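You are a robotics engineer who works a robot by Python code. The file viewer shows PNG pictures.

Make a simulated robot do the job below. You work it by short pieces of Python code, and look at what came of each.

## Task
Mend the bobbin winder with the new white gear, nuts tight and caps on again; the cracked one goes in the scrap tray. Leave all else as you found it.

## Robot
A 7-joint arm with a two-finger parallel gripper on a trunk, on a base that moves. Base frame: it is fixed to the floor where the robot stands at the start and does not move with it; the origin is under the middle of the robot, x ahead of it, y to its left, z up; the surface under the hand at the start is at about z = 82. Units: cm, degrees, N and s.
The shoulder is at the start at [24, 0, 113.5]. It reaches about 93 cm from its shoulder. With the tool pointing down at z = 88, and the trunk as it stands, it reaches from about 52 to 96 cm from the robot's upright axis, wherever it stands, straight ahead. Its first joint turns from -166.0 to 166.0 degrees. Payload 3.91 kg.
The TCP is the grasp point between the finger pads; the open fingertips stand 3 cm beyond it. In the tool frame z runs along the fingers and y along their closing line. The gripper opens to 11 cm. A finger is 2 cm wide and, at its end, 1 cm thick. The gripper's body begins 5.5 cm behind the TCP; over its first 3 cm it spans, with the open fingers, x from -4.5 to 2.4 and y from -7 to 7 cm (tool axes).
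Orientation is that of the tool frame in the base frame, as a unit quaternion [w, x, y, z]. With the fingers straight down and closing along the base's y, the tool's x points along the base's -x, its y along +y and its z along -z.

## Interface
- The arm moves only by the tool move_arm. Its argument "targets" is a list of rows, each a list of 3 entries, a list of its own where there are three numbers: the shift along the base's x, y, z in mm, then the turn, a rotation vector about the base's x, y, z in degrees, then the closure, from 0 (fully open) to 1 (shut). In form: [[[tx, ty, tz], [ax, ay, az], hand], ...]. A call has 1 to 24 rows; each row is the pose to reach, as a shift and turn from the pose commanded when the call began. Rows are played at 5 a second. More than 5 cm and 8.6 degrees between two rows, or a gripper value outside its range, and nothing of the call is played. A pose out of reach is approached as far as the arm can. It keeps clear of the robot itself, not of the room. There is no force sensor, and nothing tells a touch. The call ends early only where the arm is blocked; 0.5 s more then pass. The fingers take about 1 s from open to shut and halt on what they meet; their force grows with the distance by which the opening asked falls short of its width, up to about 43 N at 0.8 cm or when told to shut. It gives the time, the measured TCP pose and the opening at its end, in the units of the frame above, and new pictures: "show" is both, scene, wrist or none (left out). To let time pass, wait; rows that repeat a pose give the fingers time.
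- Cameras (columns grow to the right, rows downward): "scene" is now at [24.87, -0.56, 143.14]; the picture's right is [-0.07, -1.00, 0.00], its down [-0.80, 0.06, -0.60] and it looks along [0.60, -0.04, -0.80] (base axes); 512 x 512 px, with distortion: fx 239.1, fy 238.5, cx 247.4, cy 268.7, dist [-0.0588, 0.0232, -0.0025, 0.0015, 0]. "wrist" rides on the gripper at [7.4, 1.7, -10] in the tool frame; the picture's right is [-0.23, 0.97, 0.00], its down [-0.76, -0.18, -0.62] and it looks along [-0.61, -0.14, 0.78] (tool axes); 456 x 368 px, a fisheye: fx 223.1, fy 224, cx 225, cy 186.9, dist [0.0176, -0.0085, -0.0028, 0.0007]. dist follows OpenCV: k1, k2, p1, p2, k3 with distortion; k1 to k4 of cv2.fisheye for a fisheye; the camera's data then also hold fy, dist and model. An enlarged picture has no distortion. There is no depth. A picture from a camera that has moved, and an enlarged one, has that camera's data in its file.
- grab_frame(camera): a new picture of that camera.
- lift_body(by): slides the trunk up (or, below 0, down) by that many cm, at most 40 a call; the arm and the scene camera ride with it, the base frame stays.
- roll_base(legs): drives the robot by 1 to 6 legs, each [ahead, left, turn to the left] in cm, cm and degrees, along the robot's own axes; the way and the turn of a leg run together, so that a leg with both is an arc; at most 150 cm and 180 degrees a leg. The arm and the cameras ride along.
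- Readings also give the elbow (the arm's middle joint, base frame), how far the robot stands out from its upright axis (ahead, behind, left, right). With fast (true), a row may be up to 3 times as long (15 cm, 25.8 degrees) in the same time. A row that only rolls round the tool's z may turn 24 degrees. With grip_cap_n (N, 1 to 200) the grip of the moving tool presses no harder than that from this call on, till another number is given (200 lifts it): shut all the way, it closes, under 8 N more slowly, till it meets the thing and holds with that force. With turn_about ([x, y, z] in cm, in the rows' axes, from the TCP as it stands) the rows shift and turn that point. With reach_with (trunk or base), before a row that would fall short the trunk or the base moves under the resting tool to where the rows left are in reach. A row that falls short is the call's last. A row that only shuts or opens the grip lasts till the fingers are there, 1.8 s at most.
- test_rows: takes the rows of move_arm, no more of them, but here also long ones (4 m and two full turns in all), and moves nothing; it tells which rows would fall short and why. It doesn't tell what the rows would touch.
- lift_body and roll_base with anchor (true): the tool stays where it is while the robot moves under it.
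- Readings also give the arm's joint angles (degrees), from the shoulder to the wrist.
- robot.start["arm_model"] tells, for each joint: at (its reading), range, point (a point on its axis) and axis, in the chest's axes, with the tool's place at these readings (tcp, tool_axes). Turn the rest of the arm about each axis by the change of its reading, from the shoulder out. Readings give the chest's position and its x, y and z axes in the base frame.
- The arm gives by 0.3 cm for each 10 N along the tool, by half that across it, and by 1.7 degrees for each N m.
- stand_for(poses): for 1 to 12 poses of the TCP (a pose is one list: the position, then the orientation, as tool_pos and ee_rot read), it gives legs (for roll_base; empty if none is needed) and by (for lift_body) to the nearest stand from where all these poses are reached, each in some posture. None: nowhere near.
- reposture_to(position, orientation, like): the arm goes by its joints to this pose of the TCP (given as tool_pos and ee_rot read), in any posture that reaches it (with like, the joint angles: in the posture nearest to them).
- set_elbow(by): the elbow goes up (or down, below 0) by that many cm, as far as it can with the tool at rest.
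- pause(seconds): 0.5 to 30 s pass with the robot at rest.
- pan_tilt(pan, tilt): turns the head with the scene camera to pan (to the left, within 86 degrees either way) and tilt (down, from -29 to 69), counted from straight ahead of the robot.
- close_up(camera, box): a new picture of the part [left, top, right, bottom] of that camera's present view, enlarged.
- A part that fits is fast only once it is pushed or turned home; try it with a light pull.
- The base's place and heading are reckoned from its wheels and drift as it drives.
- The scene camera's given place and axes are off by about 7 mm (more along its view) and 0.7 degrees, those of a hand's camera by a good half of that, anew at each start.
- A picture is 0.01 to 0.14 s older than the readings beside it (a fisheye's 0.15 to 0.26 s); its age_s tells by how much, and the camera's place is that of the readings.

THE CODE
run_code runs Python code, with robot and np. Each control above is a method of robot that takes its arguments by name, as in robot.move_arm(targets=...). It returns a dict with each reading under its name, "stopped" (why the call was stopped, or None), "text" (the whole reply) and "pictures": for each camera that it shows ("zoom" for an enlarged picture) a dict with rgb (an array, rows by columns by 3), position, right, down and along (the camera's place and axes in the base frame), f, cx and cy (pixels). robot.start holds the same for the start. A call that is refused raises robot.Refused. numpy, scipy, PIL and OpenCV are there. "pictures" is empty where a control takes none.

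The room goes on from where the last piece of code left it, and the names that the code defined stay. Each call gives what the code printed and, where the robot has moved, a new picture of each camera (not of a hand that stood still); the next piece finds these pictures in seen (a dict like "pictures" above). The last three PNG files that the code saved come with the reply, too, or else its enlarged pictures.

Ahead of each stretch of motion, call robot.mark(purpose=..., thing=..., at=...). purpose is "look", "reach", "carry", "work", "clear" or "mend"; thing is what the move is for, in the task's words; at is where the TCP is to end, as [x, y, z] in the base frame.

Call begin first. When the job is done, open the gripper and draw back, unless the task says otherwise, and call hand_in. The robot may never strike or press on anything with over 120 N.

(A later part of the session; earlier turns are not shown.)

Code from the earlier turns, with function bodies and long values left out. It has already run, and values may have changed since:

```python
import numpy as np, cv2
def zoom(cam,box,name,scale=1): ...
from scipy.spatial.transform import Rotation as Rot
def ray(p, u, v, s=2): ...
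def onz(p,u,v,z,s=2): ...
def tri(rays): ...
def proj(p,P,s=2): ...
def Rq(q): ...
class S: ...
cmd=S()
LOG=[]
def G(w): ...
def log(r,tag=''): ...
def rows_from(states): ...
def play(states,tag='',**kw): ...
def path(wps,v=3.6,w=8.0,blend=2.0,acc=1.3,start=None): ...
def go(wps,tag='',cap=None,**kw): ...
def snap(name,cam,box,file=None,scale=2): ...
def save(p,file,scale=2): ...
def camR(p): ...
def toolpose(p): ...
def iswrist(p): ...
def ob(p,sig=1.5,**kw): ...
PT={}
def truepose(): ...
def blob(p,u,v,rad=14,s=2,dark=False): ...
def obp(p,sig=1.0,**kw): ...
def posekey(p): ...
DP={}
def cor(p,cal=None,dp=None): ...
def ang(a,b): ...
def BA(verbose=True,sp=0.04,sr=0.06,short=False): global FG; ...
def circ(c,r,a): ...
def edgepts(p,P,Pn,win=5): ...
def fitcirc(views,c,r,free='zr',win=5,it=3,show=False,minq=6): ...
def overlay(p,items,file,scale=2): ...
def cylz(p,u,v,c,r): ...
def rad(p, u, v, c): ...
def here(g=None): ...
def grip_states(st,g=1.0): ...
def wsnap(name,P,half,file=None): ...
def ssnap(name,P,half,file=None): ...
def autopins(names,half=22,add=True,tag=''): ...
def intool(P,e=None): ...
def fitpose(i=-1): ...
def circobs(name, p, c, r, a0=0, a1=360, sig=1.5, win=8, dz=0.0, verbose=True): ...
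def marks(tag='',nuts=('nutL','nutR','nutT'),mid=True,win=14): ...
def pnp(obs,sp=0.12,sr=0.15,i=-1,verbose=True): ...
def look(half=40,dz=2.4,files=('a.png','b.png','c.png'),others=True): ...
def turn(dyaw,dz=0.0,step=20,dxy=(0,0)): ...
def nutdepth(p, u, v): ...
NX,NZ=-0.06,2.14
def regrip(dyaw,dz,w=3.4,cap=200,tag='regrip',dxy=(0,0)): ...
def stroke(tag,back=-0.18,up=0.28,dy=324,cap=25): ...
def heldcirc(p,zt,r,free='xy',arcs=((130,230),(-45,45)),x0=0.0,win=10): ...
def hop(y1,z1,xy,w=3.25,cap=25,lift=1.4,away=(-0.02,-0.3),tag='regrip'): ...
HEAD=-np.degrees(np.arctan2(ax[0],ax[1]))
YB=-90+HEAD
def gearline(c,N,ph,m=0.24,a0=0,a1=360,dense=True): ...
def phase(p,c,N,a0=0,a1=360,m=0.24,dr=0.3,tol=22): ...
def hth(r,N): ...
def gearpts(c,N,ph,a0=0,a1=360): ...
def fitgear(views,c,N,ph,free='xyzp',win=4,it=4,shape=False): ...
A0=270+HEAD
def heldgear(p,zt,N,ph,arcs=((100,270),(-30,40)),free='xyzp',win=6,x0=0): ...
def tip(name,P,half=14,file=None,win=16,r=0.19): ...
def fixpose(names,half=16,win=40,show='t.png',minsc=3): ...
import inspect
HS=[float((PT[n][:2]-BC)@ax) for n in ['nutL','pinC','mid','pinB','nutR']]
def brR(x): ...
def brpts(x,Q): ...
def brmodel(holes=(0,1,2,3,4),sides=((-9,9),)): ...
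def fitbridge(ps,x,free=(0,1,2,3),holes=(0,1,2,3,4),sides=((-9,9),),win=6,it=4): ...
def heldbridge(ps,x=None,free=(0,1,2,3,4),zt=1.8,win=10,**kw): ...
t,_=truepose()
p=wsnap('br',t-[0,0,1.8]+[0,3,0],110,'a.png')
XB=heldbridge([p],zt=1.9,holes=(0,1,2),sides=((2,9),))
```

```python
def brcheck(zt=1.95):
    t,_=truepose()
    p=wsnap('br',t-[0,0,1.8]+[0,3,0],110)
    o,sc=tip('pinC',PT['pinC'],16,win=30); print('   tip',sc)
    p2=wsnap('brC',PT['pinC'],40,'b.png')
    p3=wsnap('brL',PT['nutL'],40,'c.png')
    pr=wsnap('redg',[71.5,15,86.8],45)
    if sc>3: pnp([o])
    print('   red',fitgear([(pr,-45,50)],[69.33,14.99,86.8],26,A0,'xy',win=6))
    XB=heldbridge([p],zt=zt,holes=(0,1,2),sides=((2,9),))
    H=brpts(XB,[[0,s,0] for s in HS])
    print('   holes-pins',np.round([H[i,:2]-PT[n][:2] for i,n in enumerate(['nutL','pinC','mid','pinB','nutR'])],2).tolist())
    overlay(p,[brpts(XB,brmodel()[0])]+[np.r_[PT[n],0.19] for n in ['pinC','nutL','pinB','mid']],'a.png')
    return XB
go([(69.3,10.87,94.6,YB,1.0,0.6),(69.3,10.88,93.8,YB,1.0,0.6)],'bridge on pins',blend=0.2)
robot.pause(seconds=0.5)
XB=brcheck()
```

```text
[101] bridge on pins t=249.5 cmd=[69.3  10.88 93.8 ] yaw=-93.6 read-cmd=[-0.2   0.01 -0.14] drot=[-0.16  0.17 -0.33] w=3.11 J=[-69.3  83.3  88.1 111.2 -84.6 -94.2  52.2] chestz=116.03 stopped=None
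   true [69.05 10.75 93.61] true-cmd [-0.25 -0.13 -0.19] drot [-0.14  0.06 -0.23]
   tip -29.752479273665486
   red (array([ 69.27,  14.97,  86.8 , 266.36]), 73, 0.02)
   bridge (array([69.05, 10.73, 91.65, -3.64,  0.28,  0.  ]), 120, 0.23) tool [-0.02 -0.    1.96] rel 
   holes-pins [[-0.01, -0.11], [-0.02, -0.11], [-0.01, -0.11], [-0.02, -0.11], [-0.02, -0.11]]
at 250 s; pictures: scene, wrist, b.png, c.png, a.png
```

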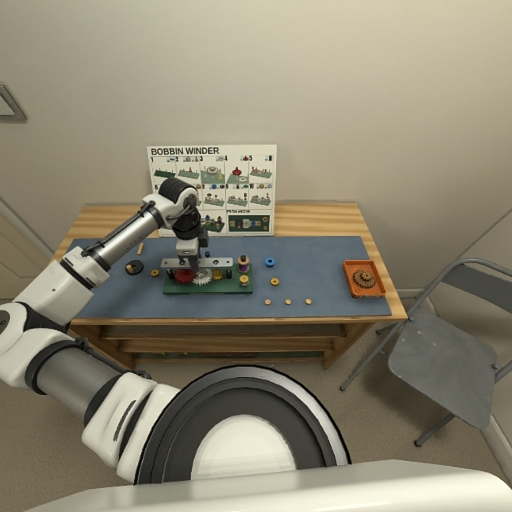

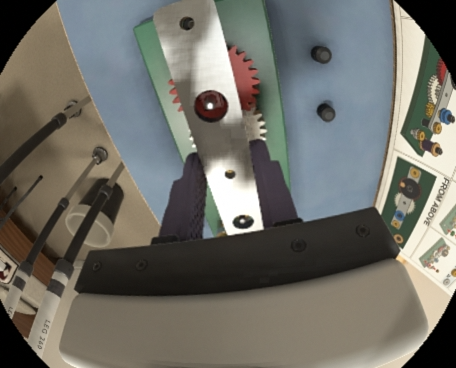

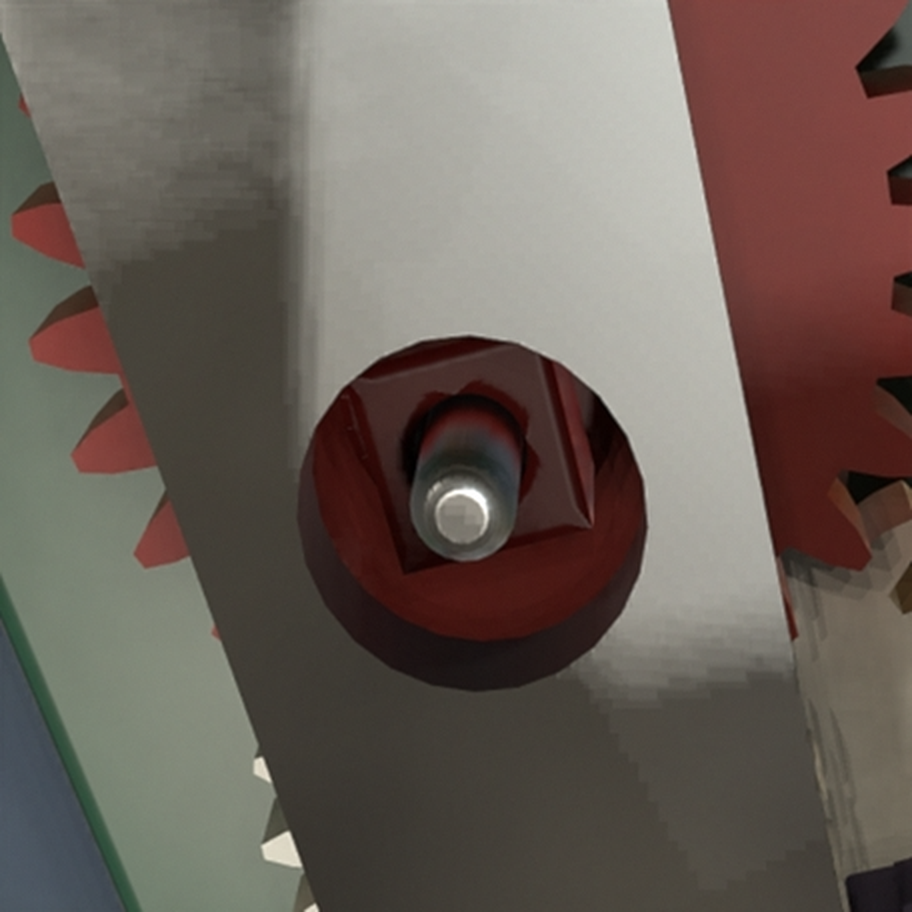

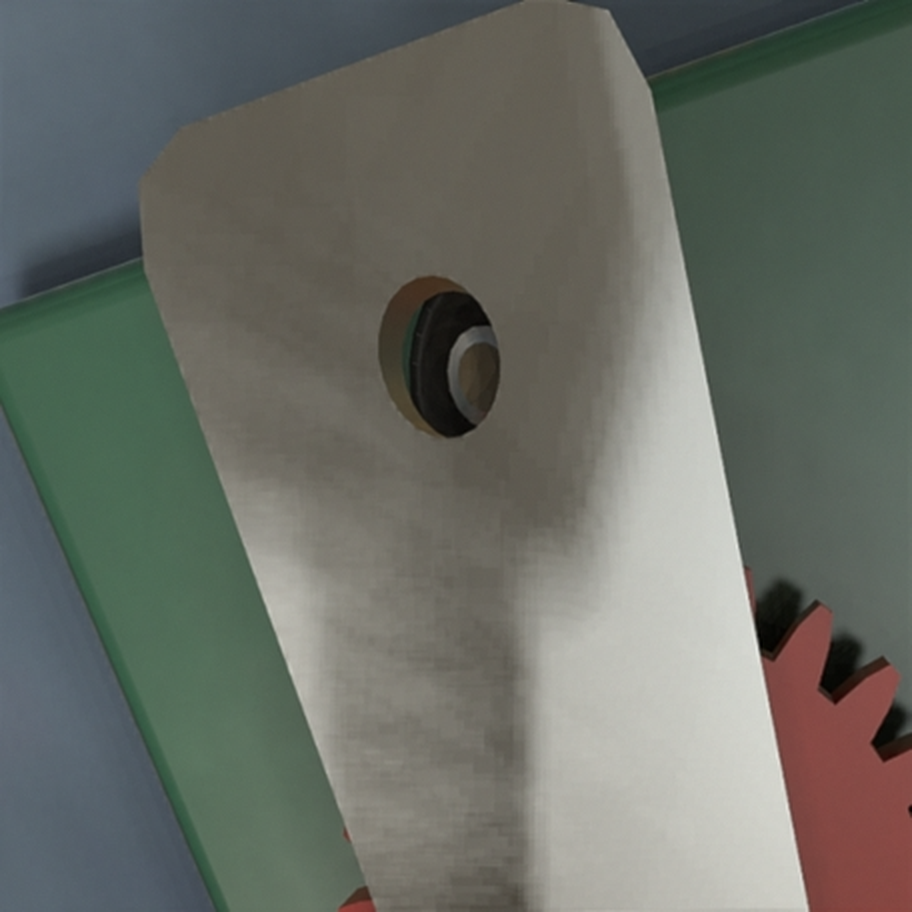

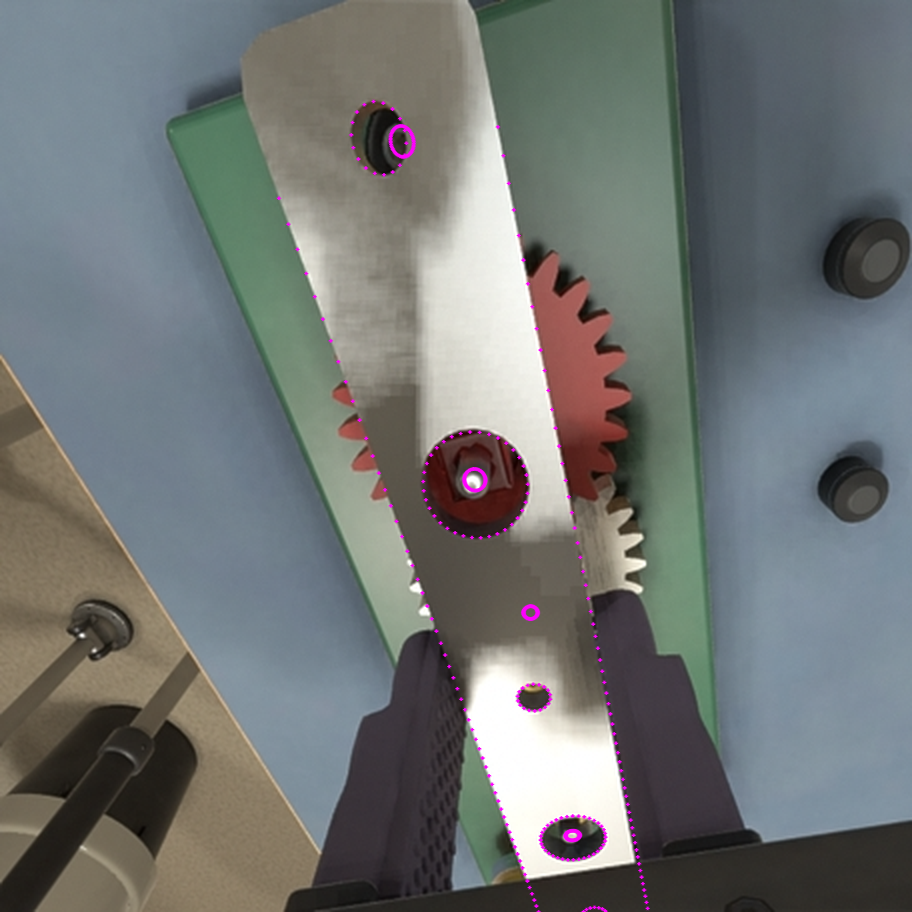

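```python
Z=LOG[-1]['Z']
pnp([(PT['pinC'],Z['brC'],462,517,3.0),(PT['nutL'],Z['brL'],482,380,6.0)])
XB=heldbridge([Z['br']],zt=1.96,holes=(0,1,2),sides=((2,9),))
H=brpts(XB,[[0,s,0] for s in HS]); print(np.round([H[i,:2]-PT[n][:2] for i,n in enumerate(['nutL','pinC','mid','pinB','nutR'])],2).tolist())
go([(69.24,10.89,92.6,YB,1.0,0.45)],'bridge over square')
robot.pause(seconds=0.5)
XB=brcheck()
```

```text
pnp [ 0.02 -0.03 -0.01  0.07  0.07 -0.02] res [-0.06 -0.04  0.29 -0.13]
   fit -1 [69.12 10.82 93.59] fit-cmd [-0.18 -0.06 -0.21] drot [-0.12  0.03 -0.24]
   bridge (array([69.12, 10.8 , 91.63, -3.65,  0.28,  0.  ]), 120, 0.23) tool [-0.02 -0.    1.96] rel 
[[0.06, -0.04], [0.05, -0.04], [0.06, -0.04], [0.05, -0.04], [0.05, -0.04]]
[102] bridge over square t=251.0 cmd=[69.24 10.89 92.6 ] yaw=-93.6 read-cmd=[ 0.01  0.04 -0.03] drot=[-0.24  0.09 -0.17] w=3.11 J=[-69.3  82.8  89.6 111.  -83.6 -92.9  52.4] chestz=116.17 stopped=None
   true [69.2  10.97 92.47] true-cmd [-0.04  0.08 -0.13] drot [-0.17  0.05 -0.33]
   tip -0.7216473122518368
   red (array([ 69.26,  15.07,  86.8 , 266.36]), 29, 1.37)
   bridge (array([69.2 , 10.95, 90.53, -3.73,  0.08,  0.  ]), 119, 0.19) tool [-0.01  0.    1.95] rel 
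   holes-pins [[0.15, 0.1], [0.13, 0.11], [0.14, 0.11], [0.12, 0.11], [0.12, 0.11]]
at 251 s; pictures: scene, wrist, b.png, c.png, a.png
```

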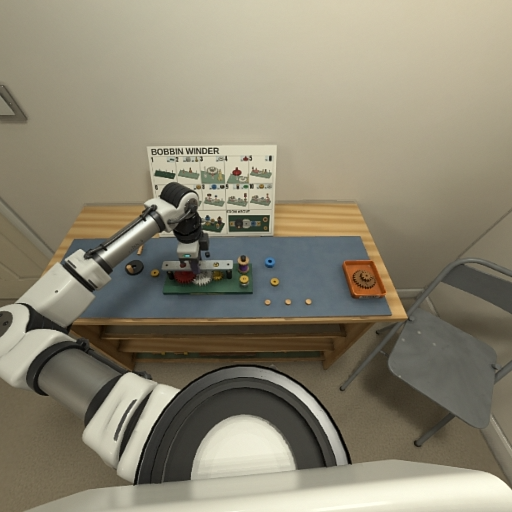

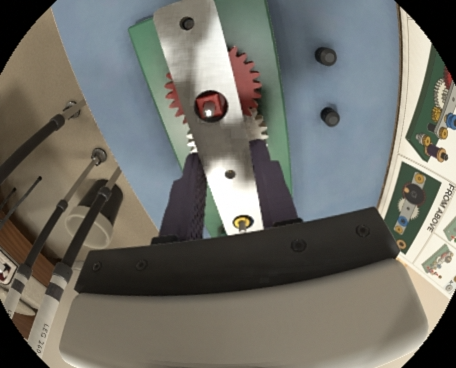

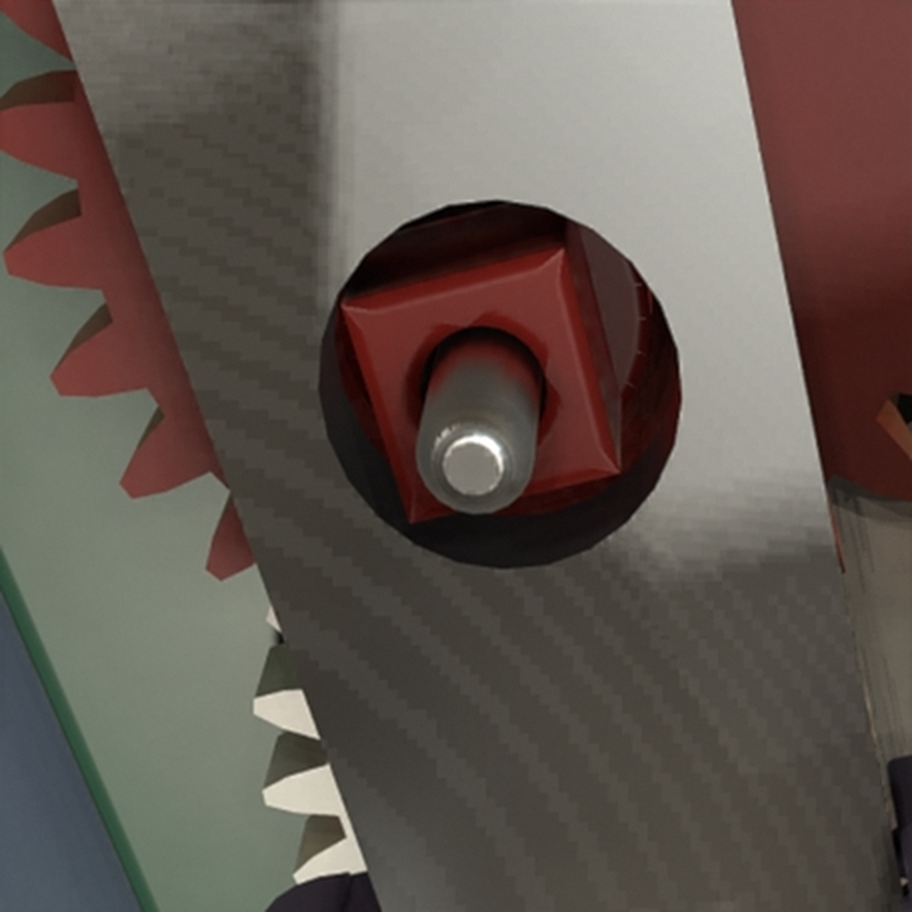

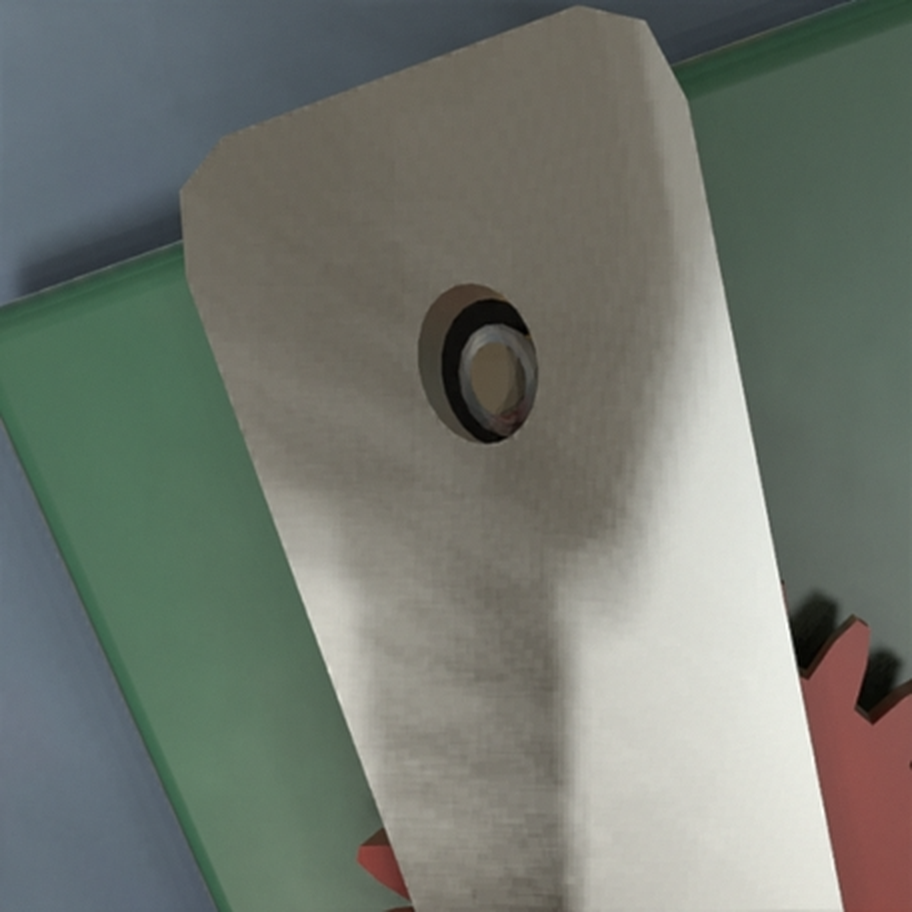

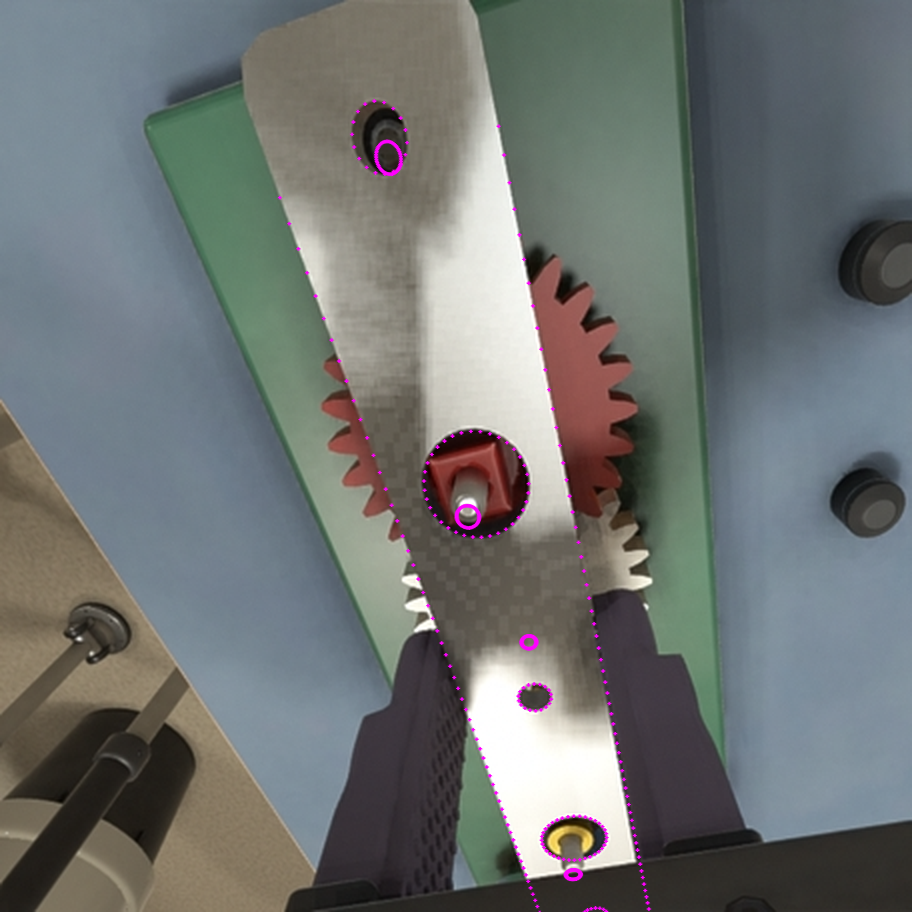

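```python
Z=LOG[-1]['Z']
pnp([(PT['pinC'],Z['brC'],472,466,3.0),(PT['nutL'],Z['brL'],494,377,4.0)])
XB=heldbridge([Z['br']],zt=1.96,holes=(0,1,2),sides=((2,9),))
H=brpts(XB,[[0,s,0] for s in HS]); print(np.round([H[i,:2]-PT[n][:2] for i,n in enumerate(['nutL','pinC','mid','pinB','nutR'])],2).tolist())
print(fitgear([(Z['br'],-30,50),(Z['br'],140,205)],[69.33,14.99,86.8],26,A0,'xy',win=3))
print(onz if False else '', [ (lambda o,d:o+d*(90.55-o[2])/d[2])(*ray(cor(Z['brC']),u,v)) for u,v in [(484,385)]])
```

```text
pnp [-0.05  0.01 -0.   -0.05 -0.13 -0.01] res [-0.08 -0.    0.13  0.2 ]
   fit -1 [69.15 10.83 92.47] fit-cmd [-0.09 -0.06 -0.13] drot [-0.22  0.07 -0.33]
   bridge (array([69.14, 10.81, 90.52, -3.74,  0.05,  0.  ]), 119, 0.21) tool [-0.01  0.    1.95] rel 
[[0.1, -0.03], [0.08, -0.03], [0.08, -0.03], [0.07, -0.03], [0.06, -0.03]]
(array([ 69.34,  15.04,  86.8 , 266.36]), 114, 0.22)
 [array([69.36, 15.03, 90.55])]
at 251 s; pictures: none, as the robot has not moved
```

```python
go([(69.15,10.93,92.35,YB+0.05,1.0,0.3),(69.15,10.93,91.45,YB+0.05,1.0,0.35)],'bridge over studs',blend=0.1)
robot.pause(seconds=0.5)
XB=brcheck()
```

```text
[103] bridge over studs t=252.6 cmd=[69.15 10.93 91.45] yaw=-93.6 read-cmd=[ 0.    0.07 -0.11] drot=[-0.24  0.09 -0.22] w=3.11 J=[-69.6  81.9  90.7 111.  -82.3 -92.2  52.5] chestz=116.17 stopped=None
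   true [69.14 10.97 91.28] true-cmd [-0.01  0.04 -0.17] drot [-0.2   0.13 -0.25]
   tip -21.486974537622793
   red (array([ 69.42,  15.11,  86.8 , 266.36]), 75, 0.21)
   bridge (array([69.13, 10.95, 89.33, -3.6 , -0.4 ,  0.  ]), 119, 0.23) tool [-0.01  0.    1.95] rel 
   holes-pins [[0.06, 0.11], [0.06, 0.11], [0.07, 0.11], [0.07, 0.11], [0.07, 0.11]]
at 253 s; pictures: scene, wrist, b.png, c.png, a.png
```

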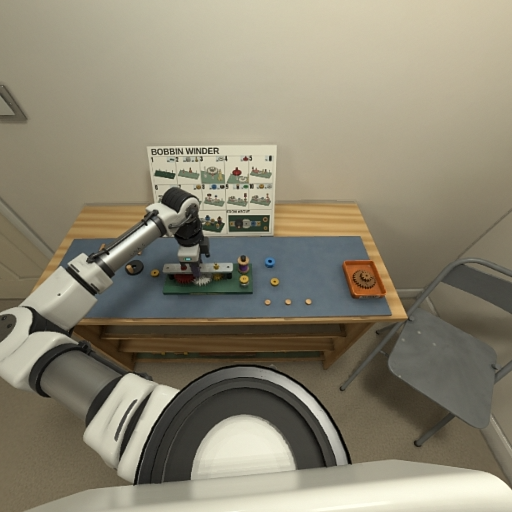

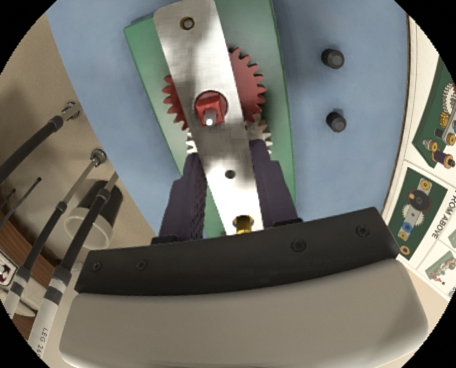

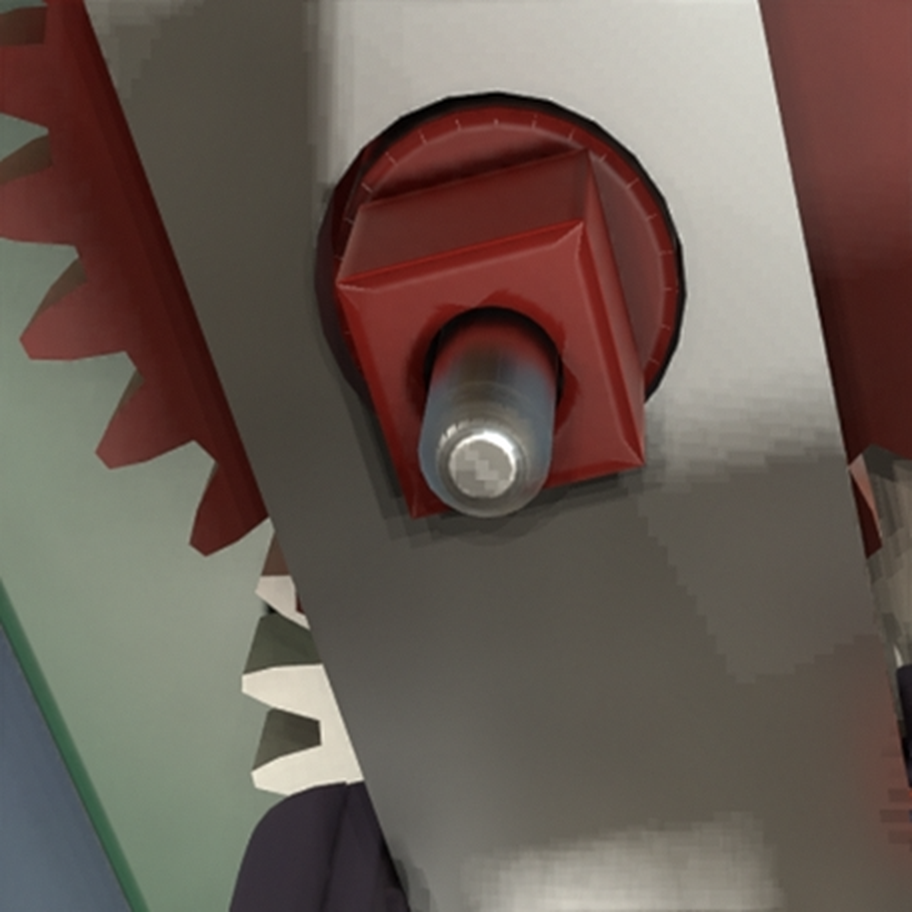

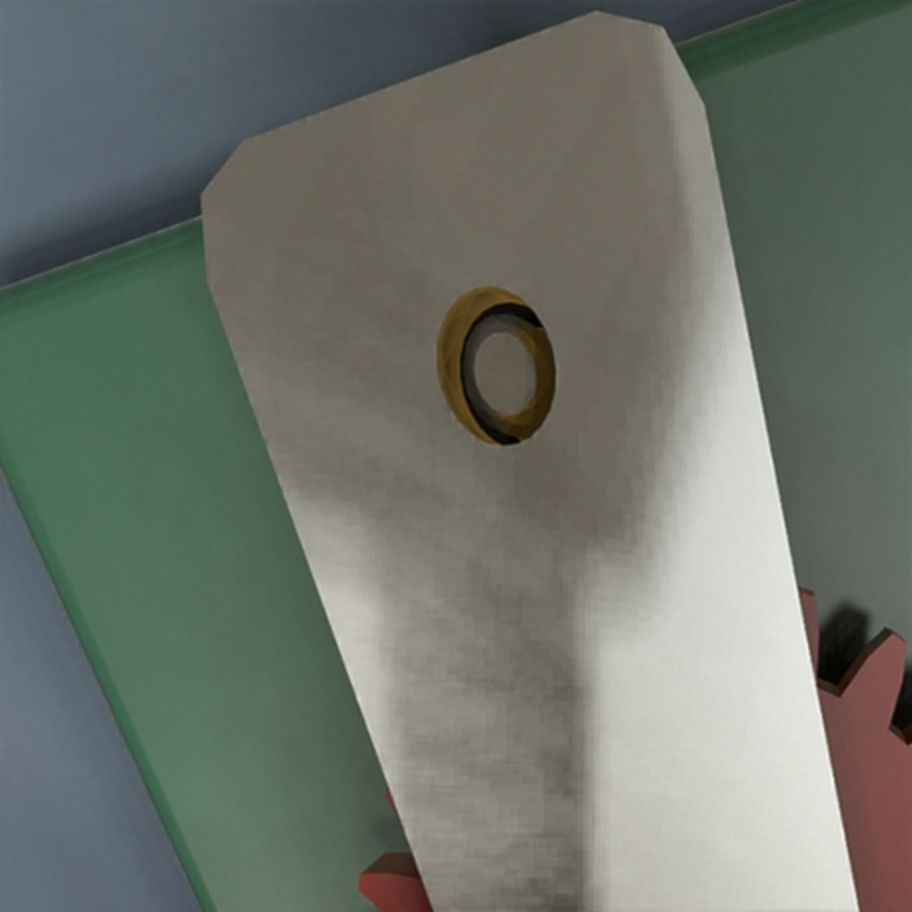

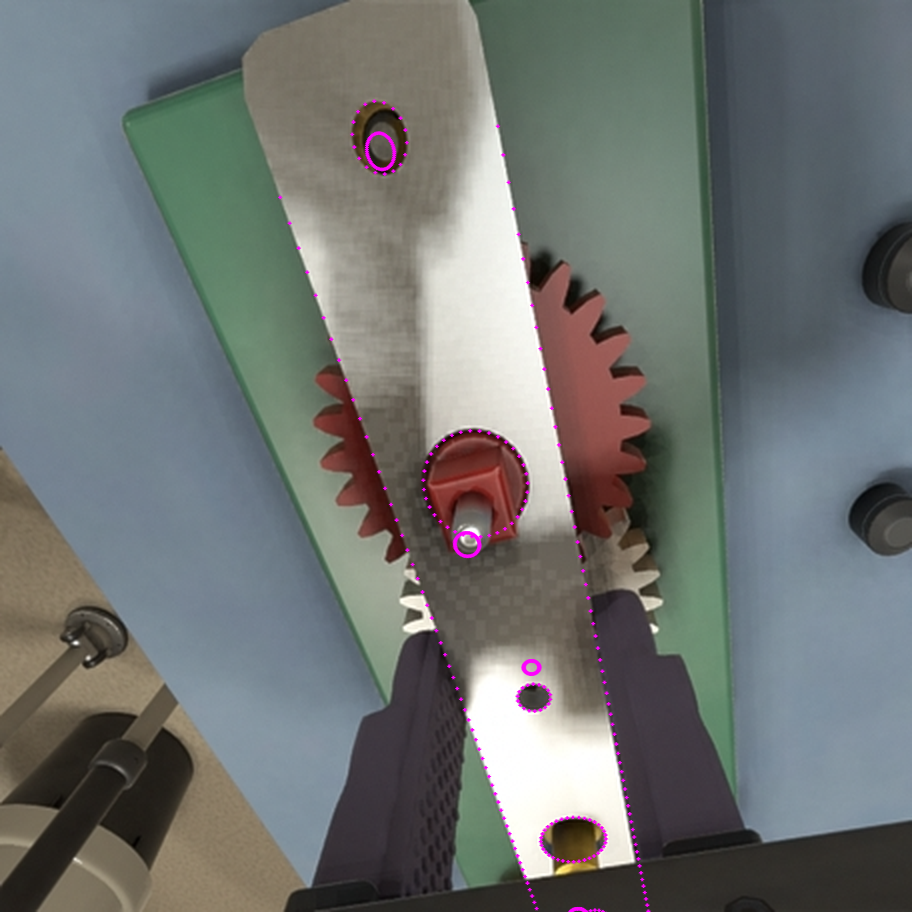

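```python
go([(69.16,10.93,90.2,YB+0.05,1.0,0.5)],'bridge seat')
robot.pause(seconds=0.5)
XB=brcheck()
```

```text
[104] bridge seat t=254.1 cmd=[69.16 10.93 90.2 ] yaw=-93.6 read-cmd=[-0.19 -0.07 -0.1 ] drot=[-0.16  0.01 -0.22] w=3.11 J=[-69.8  80.9  91.8 110.9 -81.  -91.4  52.7] chestz=116.17 stopped=None
   true [69.   10.94 90.15] true-cmd [-0.16  0.01 -0.05] drot [-0.19 -0.06 -0.24]
   tip -23.638497820101293
   red (array([ 69.35,  15.07,  86.8 , 266.36]), 73, 0.22)
   bridge (array([69.01, 10.96, 88.23, -3.53, -0.65,  0.  ]), 114, 0.21) tool [0.03 0.01 1.92] rel 
   holes-pins [[-0.07, 0.12], [-0.07, 0.12], [-0.05, 0.12], [-0.05, 0.12], [-0.04, 0.12]]
at 255 s; pictures: scene, wrist, b.png, c.png, a.png
```

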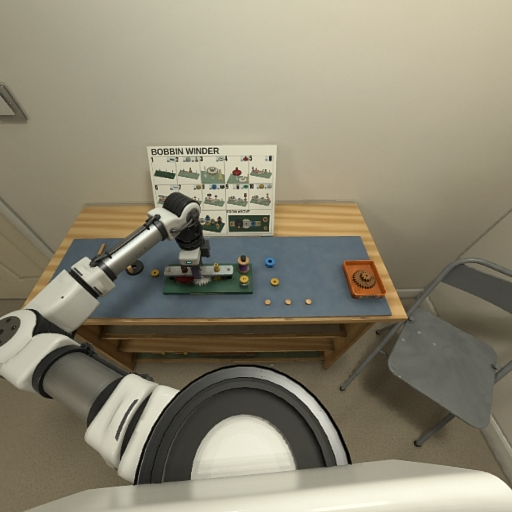

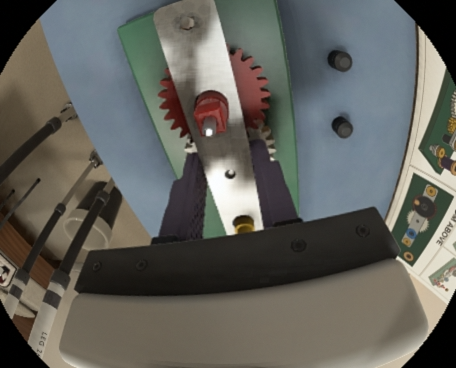

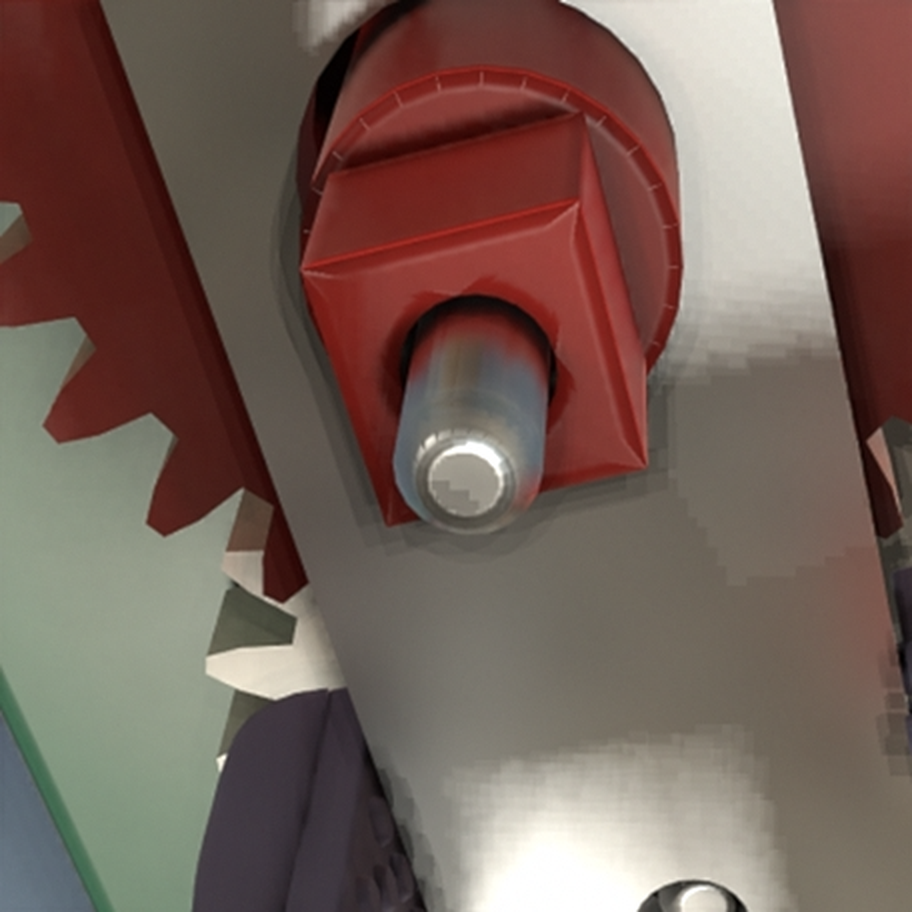

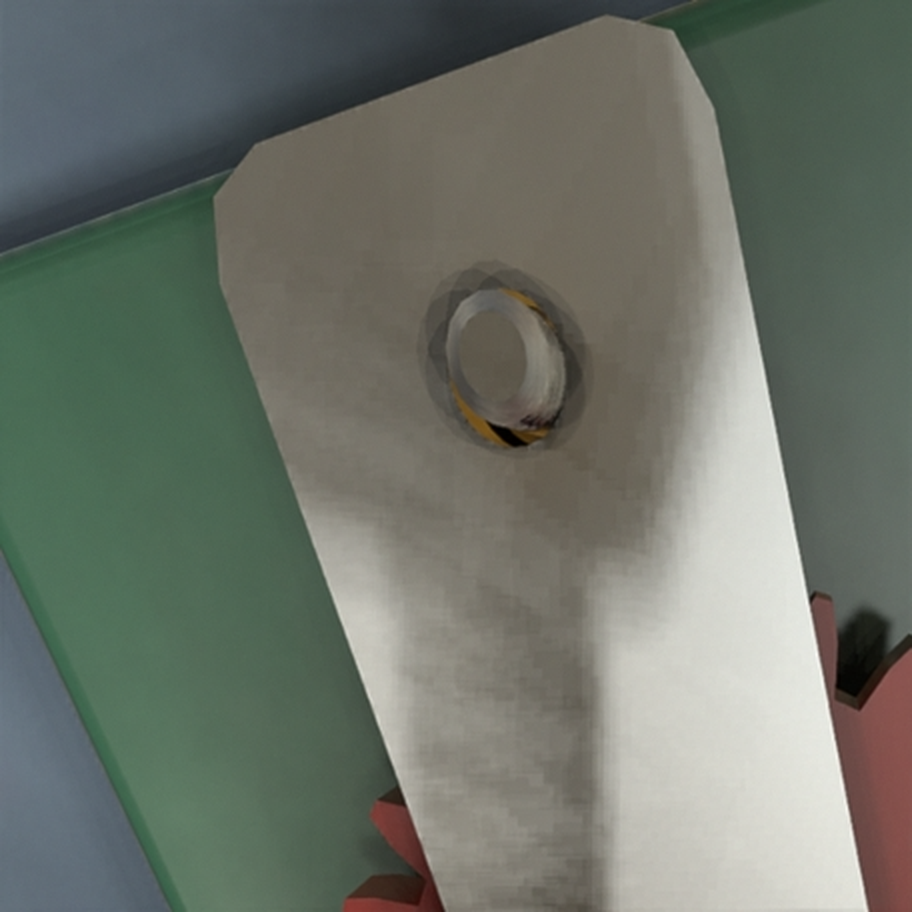

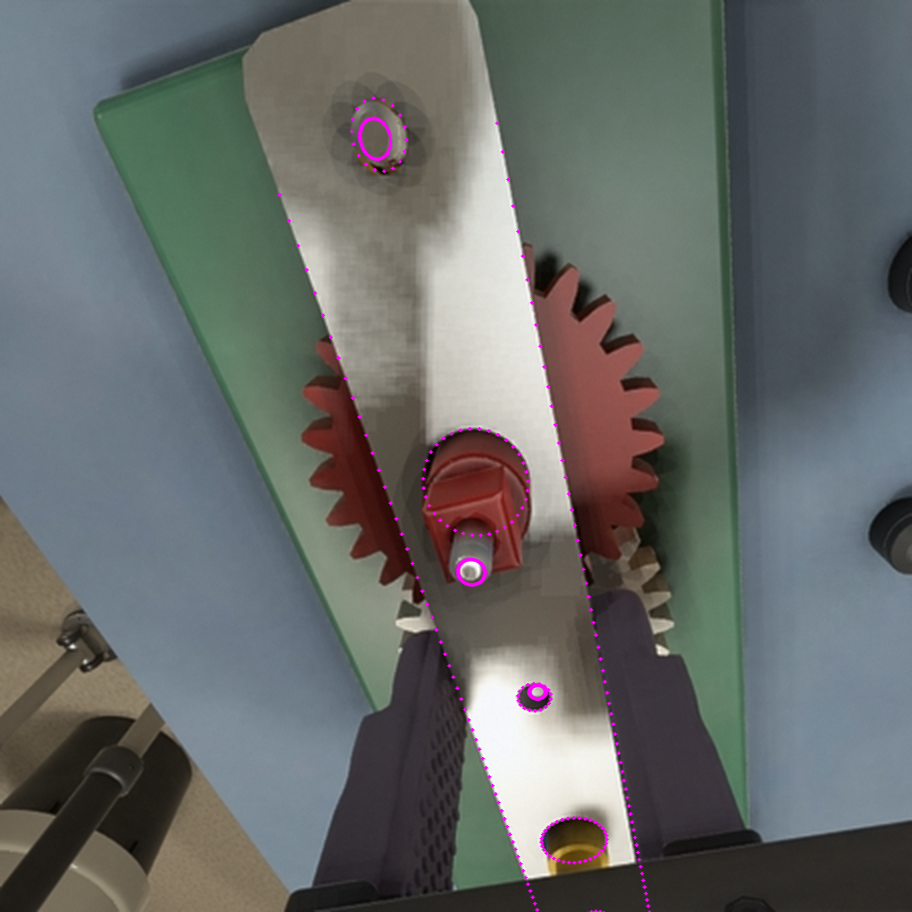

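```python
robot.mark(purpose='clear',thing='bridge',at=[69.16,10.93,96.3])
play([here(G(4.2))],'open')
robot.mark(purpose='reach',thing='left nut',at=[72.2,25.8,86.1])
st=path([(69.16,10.93,96.6,YB,G(4.2),2.5),(72.25,25.8,96.6,35,G(3.7),2.6),(72.25,25.8,89.6,45,G(3.7),2.0)],w=18,blend=1.4)
print(len(st)); play(st,'to nutL',fast=True)
robot.pause(seconds=0.5)
t,_=truepose()
p=wsnap('nut',[72.05,25.75,83.9],50,'a.png')
print(fitcirc([(p,0,360)],[72.05,25.75,83.9],1.22,'xy',win=14,it=4))
print(fitcirc([(p,0,360)],[72.05,25.75,83.9],0.34,'xy',win=14,it=4))
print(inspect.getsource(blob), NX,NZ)
```

```text
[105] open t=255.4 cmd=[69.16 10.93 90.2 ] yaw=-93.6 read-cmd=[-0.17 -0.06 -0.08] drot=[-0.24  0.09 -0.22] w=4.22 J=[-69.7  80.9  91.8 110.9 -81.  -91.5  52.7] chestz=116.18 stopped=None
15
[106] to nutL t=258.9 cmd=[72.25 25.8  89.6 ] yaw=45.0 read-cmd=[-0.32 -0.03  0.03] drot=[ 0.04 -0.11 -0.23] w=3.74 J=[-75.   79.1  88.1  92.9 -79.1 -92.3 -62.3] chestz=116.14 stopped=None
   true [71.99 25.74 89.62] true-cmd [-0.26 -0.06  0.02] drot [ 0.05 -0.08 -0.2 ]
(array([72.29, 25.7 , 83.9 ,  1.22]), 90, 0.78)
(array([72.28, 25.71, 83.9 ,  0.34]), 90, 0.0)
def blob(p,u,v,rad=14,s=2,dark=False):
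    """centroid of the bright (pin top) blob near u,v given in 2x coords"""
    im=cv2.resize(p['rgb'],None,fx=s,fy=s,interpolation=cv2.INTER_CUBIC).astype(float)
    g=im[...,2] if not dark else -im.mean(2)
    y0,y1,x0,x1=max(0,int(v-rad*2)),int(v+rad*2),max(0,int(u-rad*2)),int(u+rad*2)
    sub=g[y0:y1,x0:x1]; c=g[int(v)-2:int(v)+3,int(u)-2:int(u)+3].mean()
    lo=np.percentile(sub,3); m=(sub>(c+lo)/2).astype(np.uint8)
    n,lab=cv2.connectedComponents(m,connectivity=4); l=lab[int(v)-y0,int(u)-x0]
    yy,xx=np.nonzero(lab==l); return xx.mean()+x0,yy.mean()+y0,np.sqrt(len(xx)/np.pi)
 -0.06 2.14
at 259 s; pictures: scene, wrist, a.png
```

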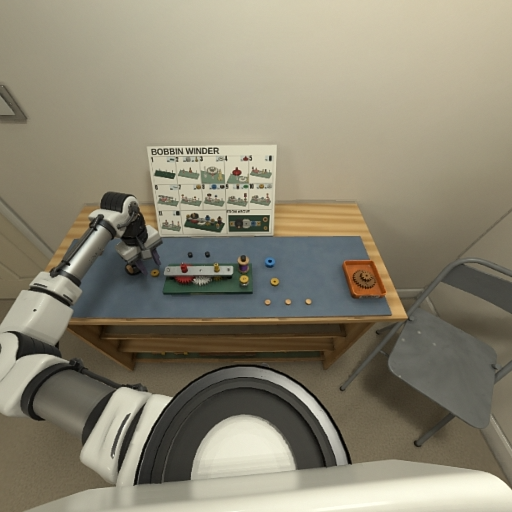

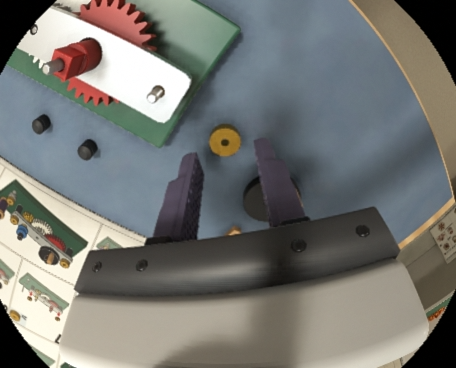

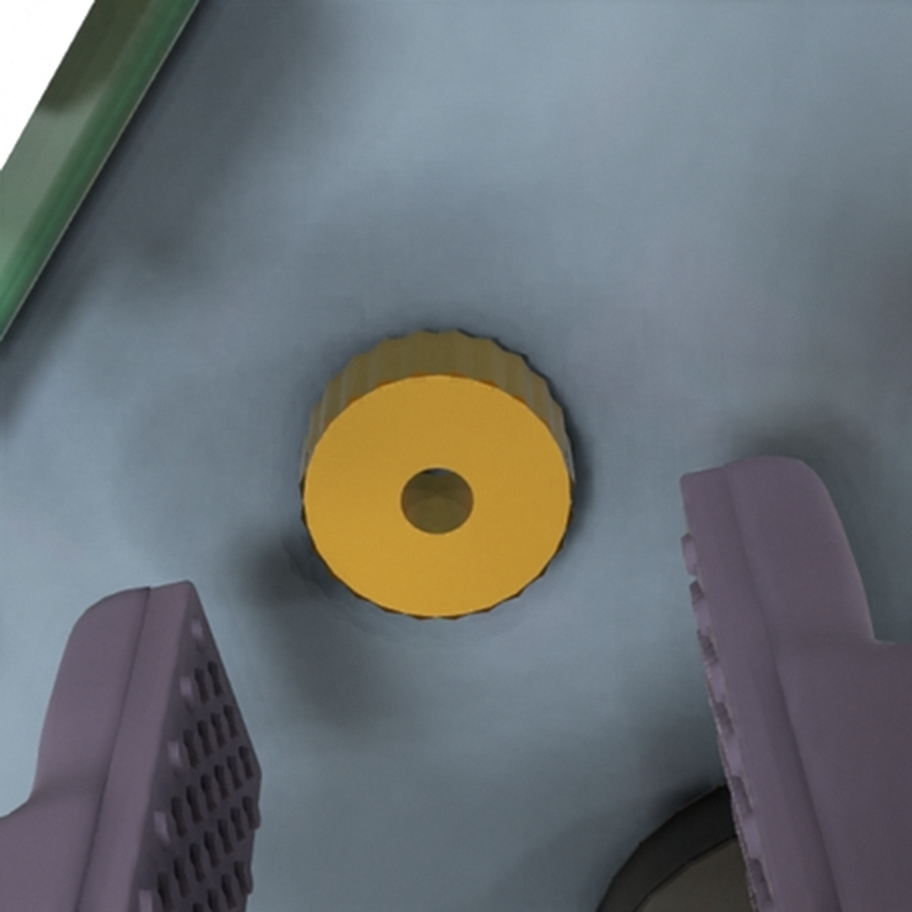

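```python
t=fixpose(['nutL','pinC'])
x,n,m=fitcirc([(p,0,360)],[72.28,25.71,83.94],0.34,'xy',win=8,it=4); print(x,n,m, x[:3]-t, intool(x[:3]))
print(fitcirc([(p,180,270)],x[:3],1.22,'r',win=4,it=4))
pb=wsnap('brs',[69.5,18,88],70)
print(fitbridge([pb],[69.07,10.84,88.0,HEAD,0,0],free=(0,2),holes=(),sides=((5,9.5),),win=5))
```

```text
true [71.99 25.74 89.62] true-cmd [-0.26 -0.06  0.02] drot [ 0.05 -0.08 -0.2 ]
   tip nutL 29.3;   tip pinC 4.3;
   pnp [ 0.01 -0.   -0.04 -0.02 -0.03 -0.1 ] res [-0.15  0.1   0.15 -0.17]
   fit -1 [71.98 25.7  89.53] fit-cmd [-0.27 -0.1  -0.07] drot [ 0.07 -0.08 -0.24]
[72.21 25.64 83.94  0.34] 90 0.25 [ 0.23 -0.07 -5.59] [-0.11 -0.21  5.59]
(array([72.21, 25.64, 83.94,  1.23]), 22, 0.24)
(array([68.96, 10.84, 88.03, -3.64,  0.  ,  0.  ]), 30, 0.01)
at 259 s; pictures: t.png
```

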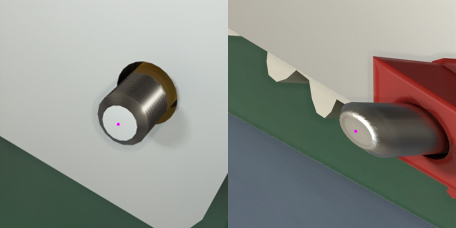

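```python
go([(72.38,25.72,86.15,45,G(3.7),1.3)],'at nutL 2')
play([here(1.0)],'grip nutL 2',grip_cap_n=25)
robot.mark(purpose='carry',thing='left nut',at=[69.75,19.87,91.7])
# nut bottom = TCP-3.33; stud tip 89.12; bridge top 88.0; pinC tip 91.61 is 4.8 away
st=path([(72.38,25.72,94.0,85,1.0,2.0),(69.75,19.87,94.0,136,1.0,1.6),(69.75,19.87,92.95,136,1.0,0.8)],w=14,blend=1.2)
print(len(st)); play(st,'nutL over stud',fast=True)
robot.pause(seconds=0.5)
t=look()
t=fixpose(['pinC','pinB','nutR'])
p=LOG[-1]['Z']['wC']
x=heldcirc(p,2.12,1.22,'xyz')
print(x[:2]-PT['nutL'][:2])
```

```text
[107] at nutL 2 t=260.7 cmd=[72.38 25.72 86.15] yaw=45.0 read-cmd=[-0.08  0.01  0.01] drot=[ 0.04 -0.11 -0.23] w=3.74 J=[-74.4  77.2  90.8  91.2 -77.1 -89.4 -61.7] chestz=115.78 stopped=None
[108] grip nutL 2 t=261.9 cmd=[72.38 25.72 86.15] yaw=45.0 read-cmd=[-0.1  -0.01  0.  ] drot=[ 0.04 -0.11 -0.23] w=2.21 J=[-74.5  77.2  90.8  91.3 -77.1 -89.4 -61.8] chestz=115.78 stopped=None
10
[109] nutL over stud t=264.3 cmd=[69.75 19.87 92.95] yaw=136.0 read-cmd=[-0.23 -0.11  0.  ] drot=[-0.09 -0.21  0.06] w=2.21 J=[ -75.1   76.    82.1  104.3  -78.2 -100.7 -163.1] chestz=115.79 stopped=None
   true [69.57 19.87 92.98] true-cmd [-0.18 -0.    0.03] drot [-0.2  -0.12 -0.16]
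   true [69.57 19.87 92.98] true-cmd [-0.18 -0.    0.03] drot [-0.2  -0.12 -0.16]
   tip pinC -4.7;   tip pinB 11.4;   tip nutR 34.5;
   pnp [-0.9  -0.13  0.21  0.2   0.76  0.4 ] res [-5.41  6.47  4.41 -5.31]
   fit -1 [69.77 20.46 93.27] fit-cmd [0.02 0.59 0.32] drot [-1.1  -0.25  0.05]
   held [69.85 20.34 91.3   1.22] tool [0.11 0.01 1.97] 47 0.27
[0.21 0.56]
at 265 s; pictures: scene, wrist, a.png, t.png
```

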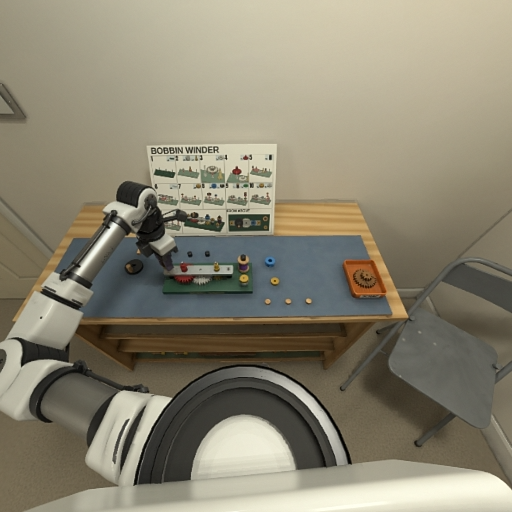

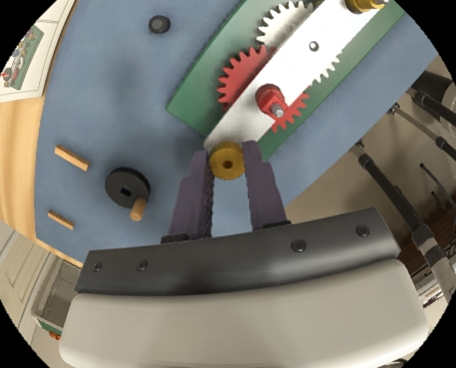

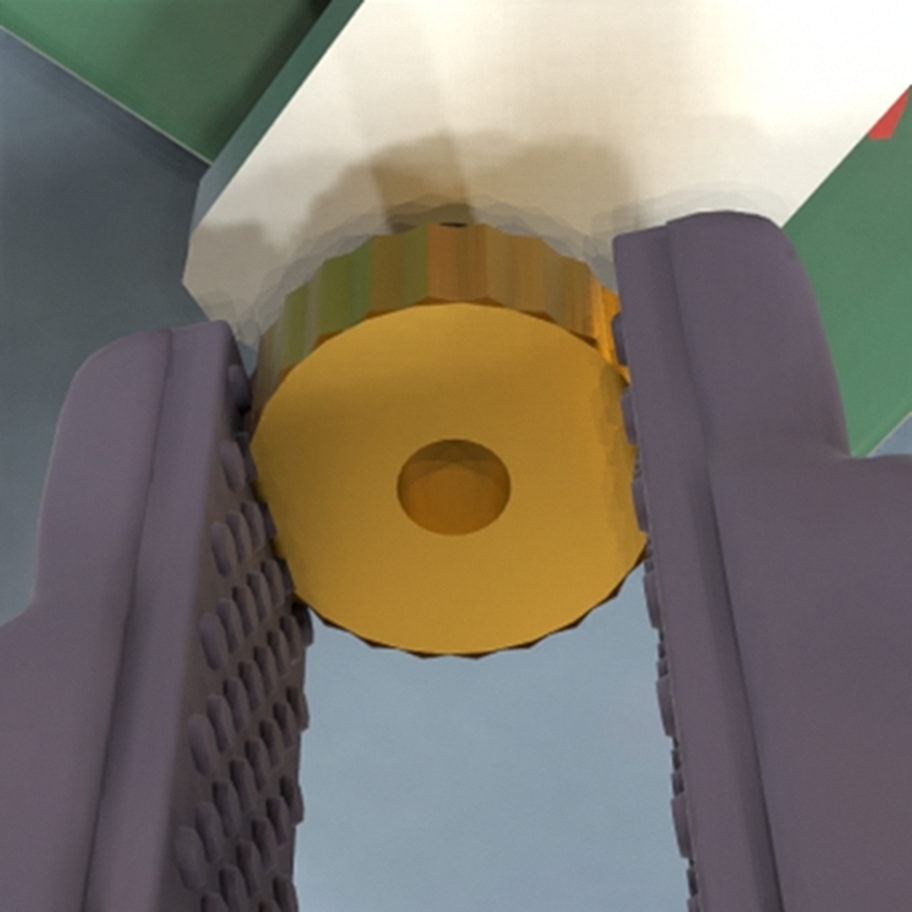

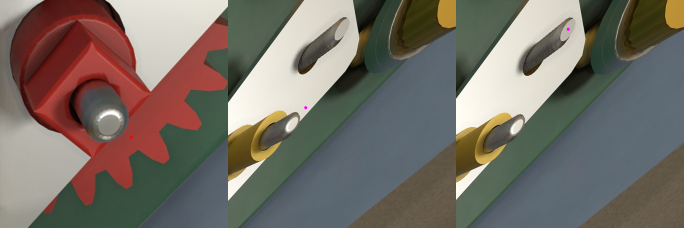

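```python
Z=LOG[-1]['Z']
def tipfit(name,u,v,r=0.19,p=None):
    p=p or LOG[-1]['Z']['t_'+name]; q=cor(p); o,d=ray(q,u,v); P=o+d*(PT[name][2]-o[2])/d[2]
    x,n,m=fitcirc([(p,0,360)],P,r,'xy',win=3,it=3); uv=proj(q,x[:3],2)[0]
    print('   ',name,uv.round(1),n,m); return (PT[name],p,uv[0],uv[1],3.0)
k=posekey(Z['t_pinC']); DP[k]=np.zeros(6)
obs=[tipfit('pinC',444,496),tipfit('pinB',260,500),tipfit('nutR',448,116)]
t=pnp(obs)
def nuthole(p,zt=2.12,x0=0.0,win=14):
    e=LOG[-1]; c=e['t']+e['R']@np.array([x0,0,zt])
    x,n,m=fitcirc([(p,0,360)],c,0.34,'xy',win=win,it=4); print('   hole',x,'tool',intool(x[:3]),n,m); return x
x=nuthole(Z['wC']); print(x[:2]-PT['nutL'][:2])
print(fitcirc([(Z['wC'],136+130,136+230)],x[:3],1.22,'r',win=4))
for e in LOG:
    if 'nut' in e['tag'] and 't' in e: print(e['tag'],e['p'],e['yaw'],e['w'],e['t'])
```

```text
pinC [441.2 496.5] 70 0.64
    pinB [260.3 497.5] 57 0.15
    nutR [446.8 120.4] 88 0.18
   pnp [ 0.01  0.   -0.03  0.04 -0.08 -0.02] res [-0.05 -0.03  0.06 -0.51  0.08  0.45]
   fit -1 [69.61 19.79 92.96] fit-cmd [-0.14 -0.08  0.01] drot [-0.19 -0.12 -0.19]
   hole [69.64 19.77 90.84  0.34] tool [ 0.03 -0.01  2.12] 90 0.04
[ 0.01 -0.01]
(array([69.64, 19.77, 90.84,  1.23]), 25, 0.25)
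above nut L [69.82 19.8  93.4 ] -188.0 3.81 [69.8  19.62 93.45]
grip nut L [69.73 19.89 91.28] -188.0 2.34 [69.72 19.74 91.27]
lift nut L [69.73 19.89 93.6 ] 136.0 2.2 [69.54 19.81 93.42]
nut L on mat [72.3 25.8 86.1] 136.0 2.2 [72.06 25.87 86.05]
above nut R [68.62  1.98 93.  ] -223.0 3.3 [68.37  1.98 92.83]
grip nut R [68.69  1.93 91.42] -223.0 2.31 [68.43  1.91 91.21]
lift nut R [68.66  1.95 93.6 ] -64.0 2.2 [68.59  1.86 93.53]
nut R on mat [ 66.2 -12.   86.1] -85.0 2.2 [ 66.02 -12.01  86.16]
to nutL [72.25 25.8  89.6 ] 45.0 3.74 [71.98 25.7  89.53]
nutL over stud [69.75 19.87 92.95] 136.0 2.21 [69.61 19.79 92.96]
at 265 s; pictures: none, as the robot has not moved
```

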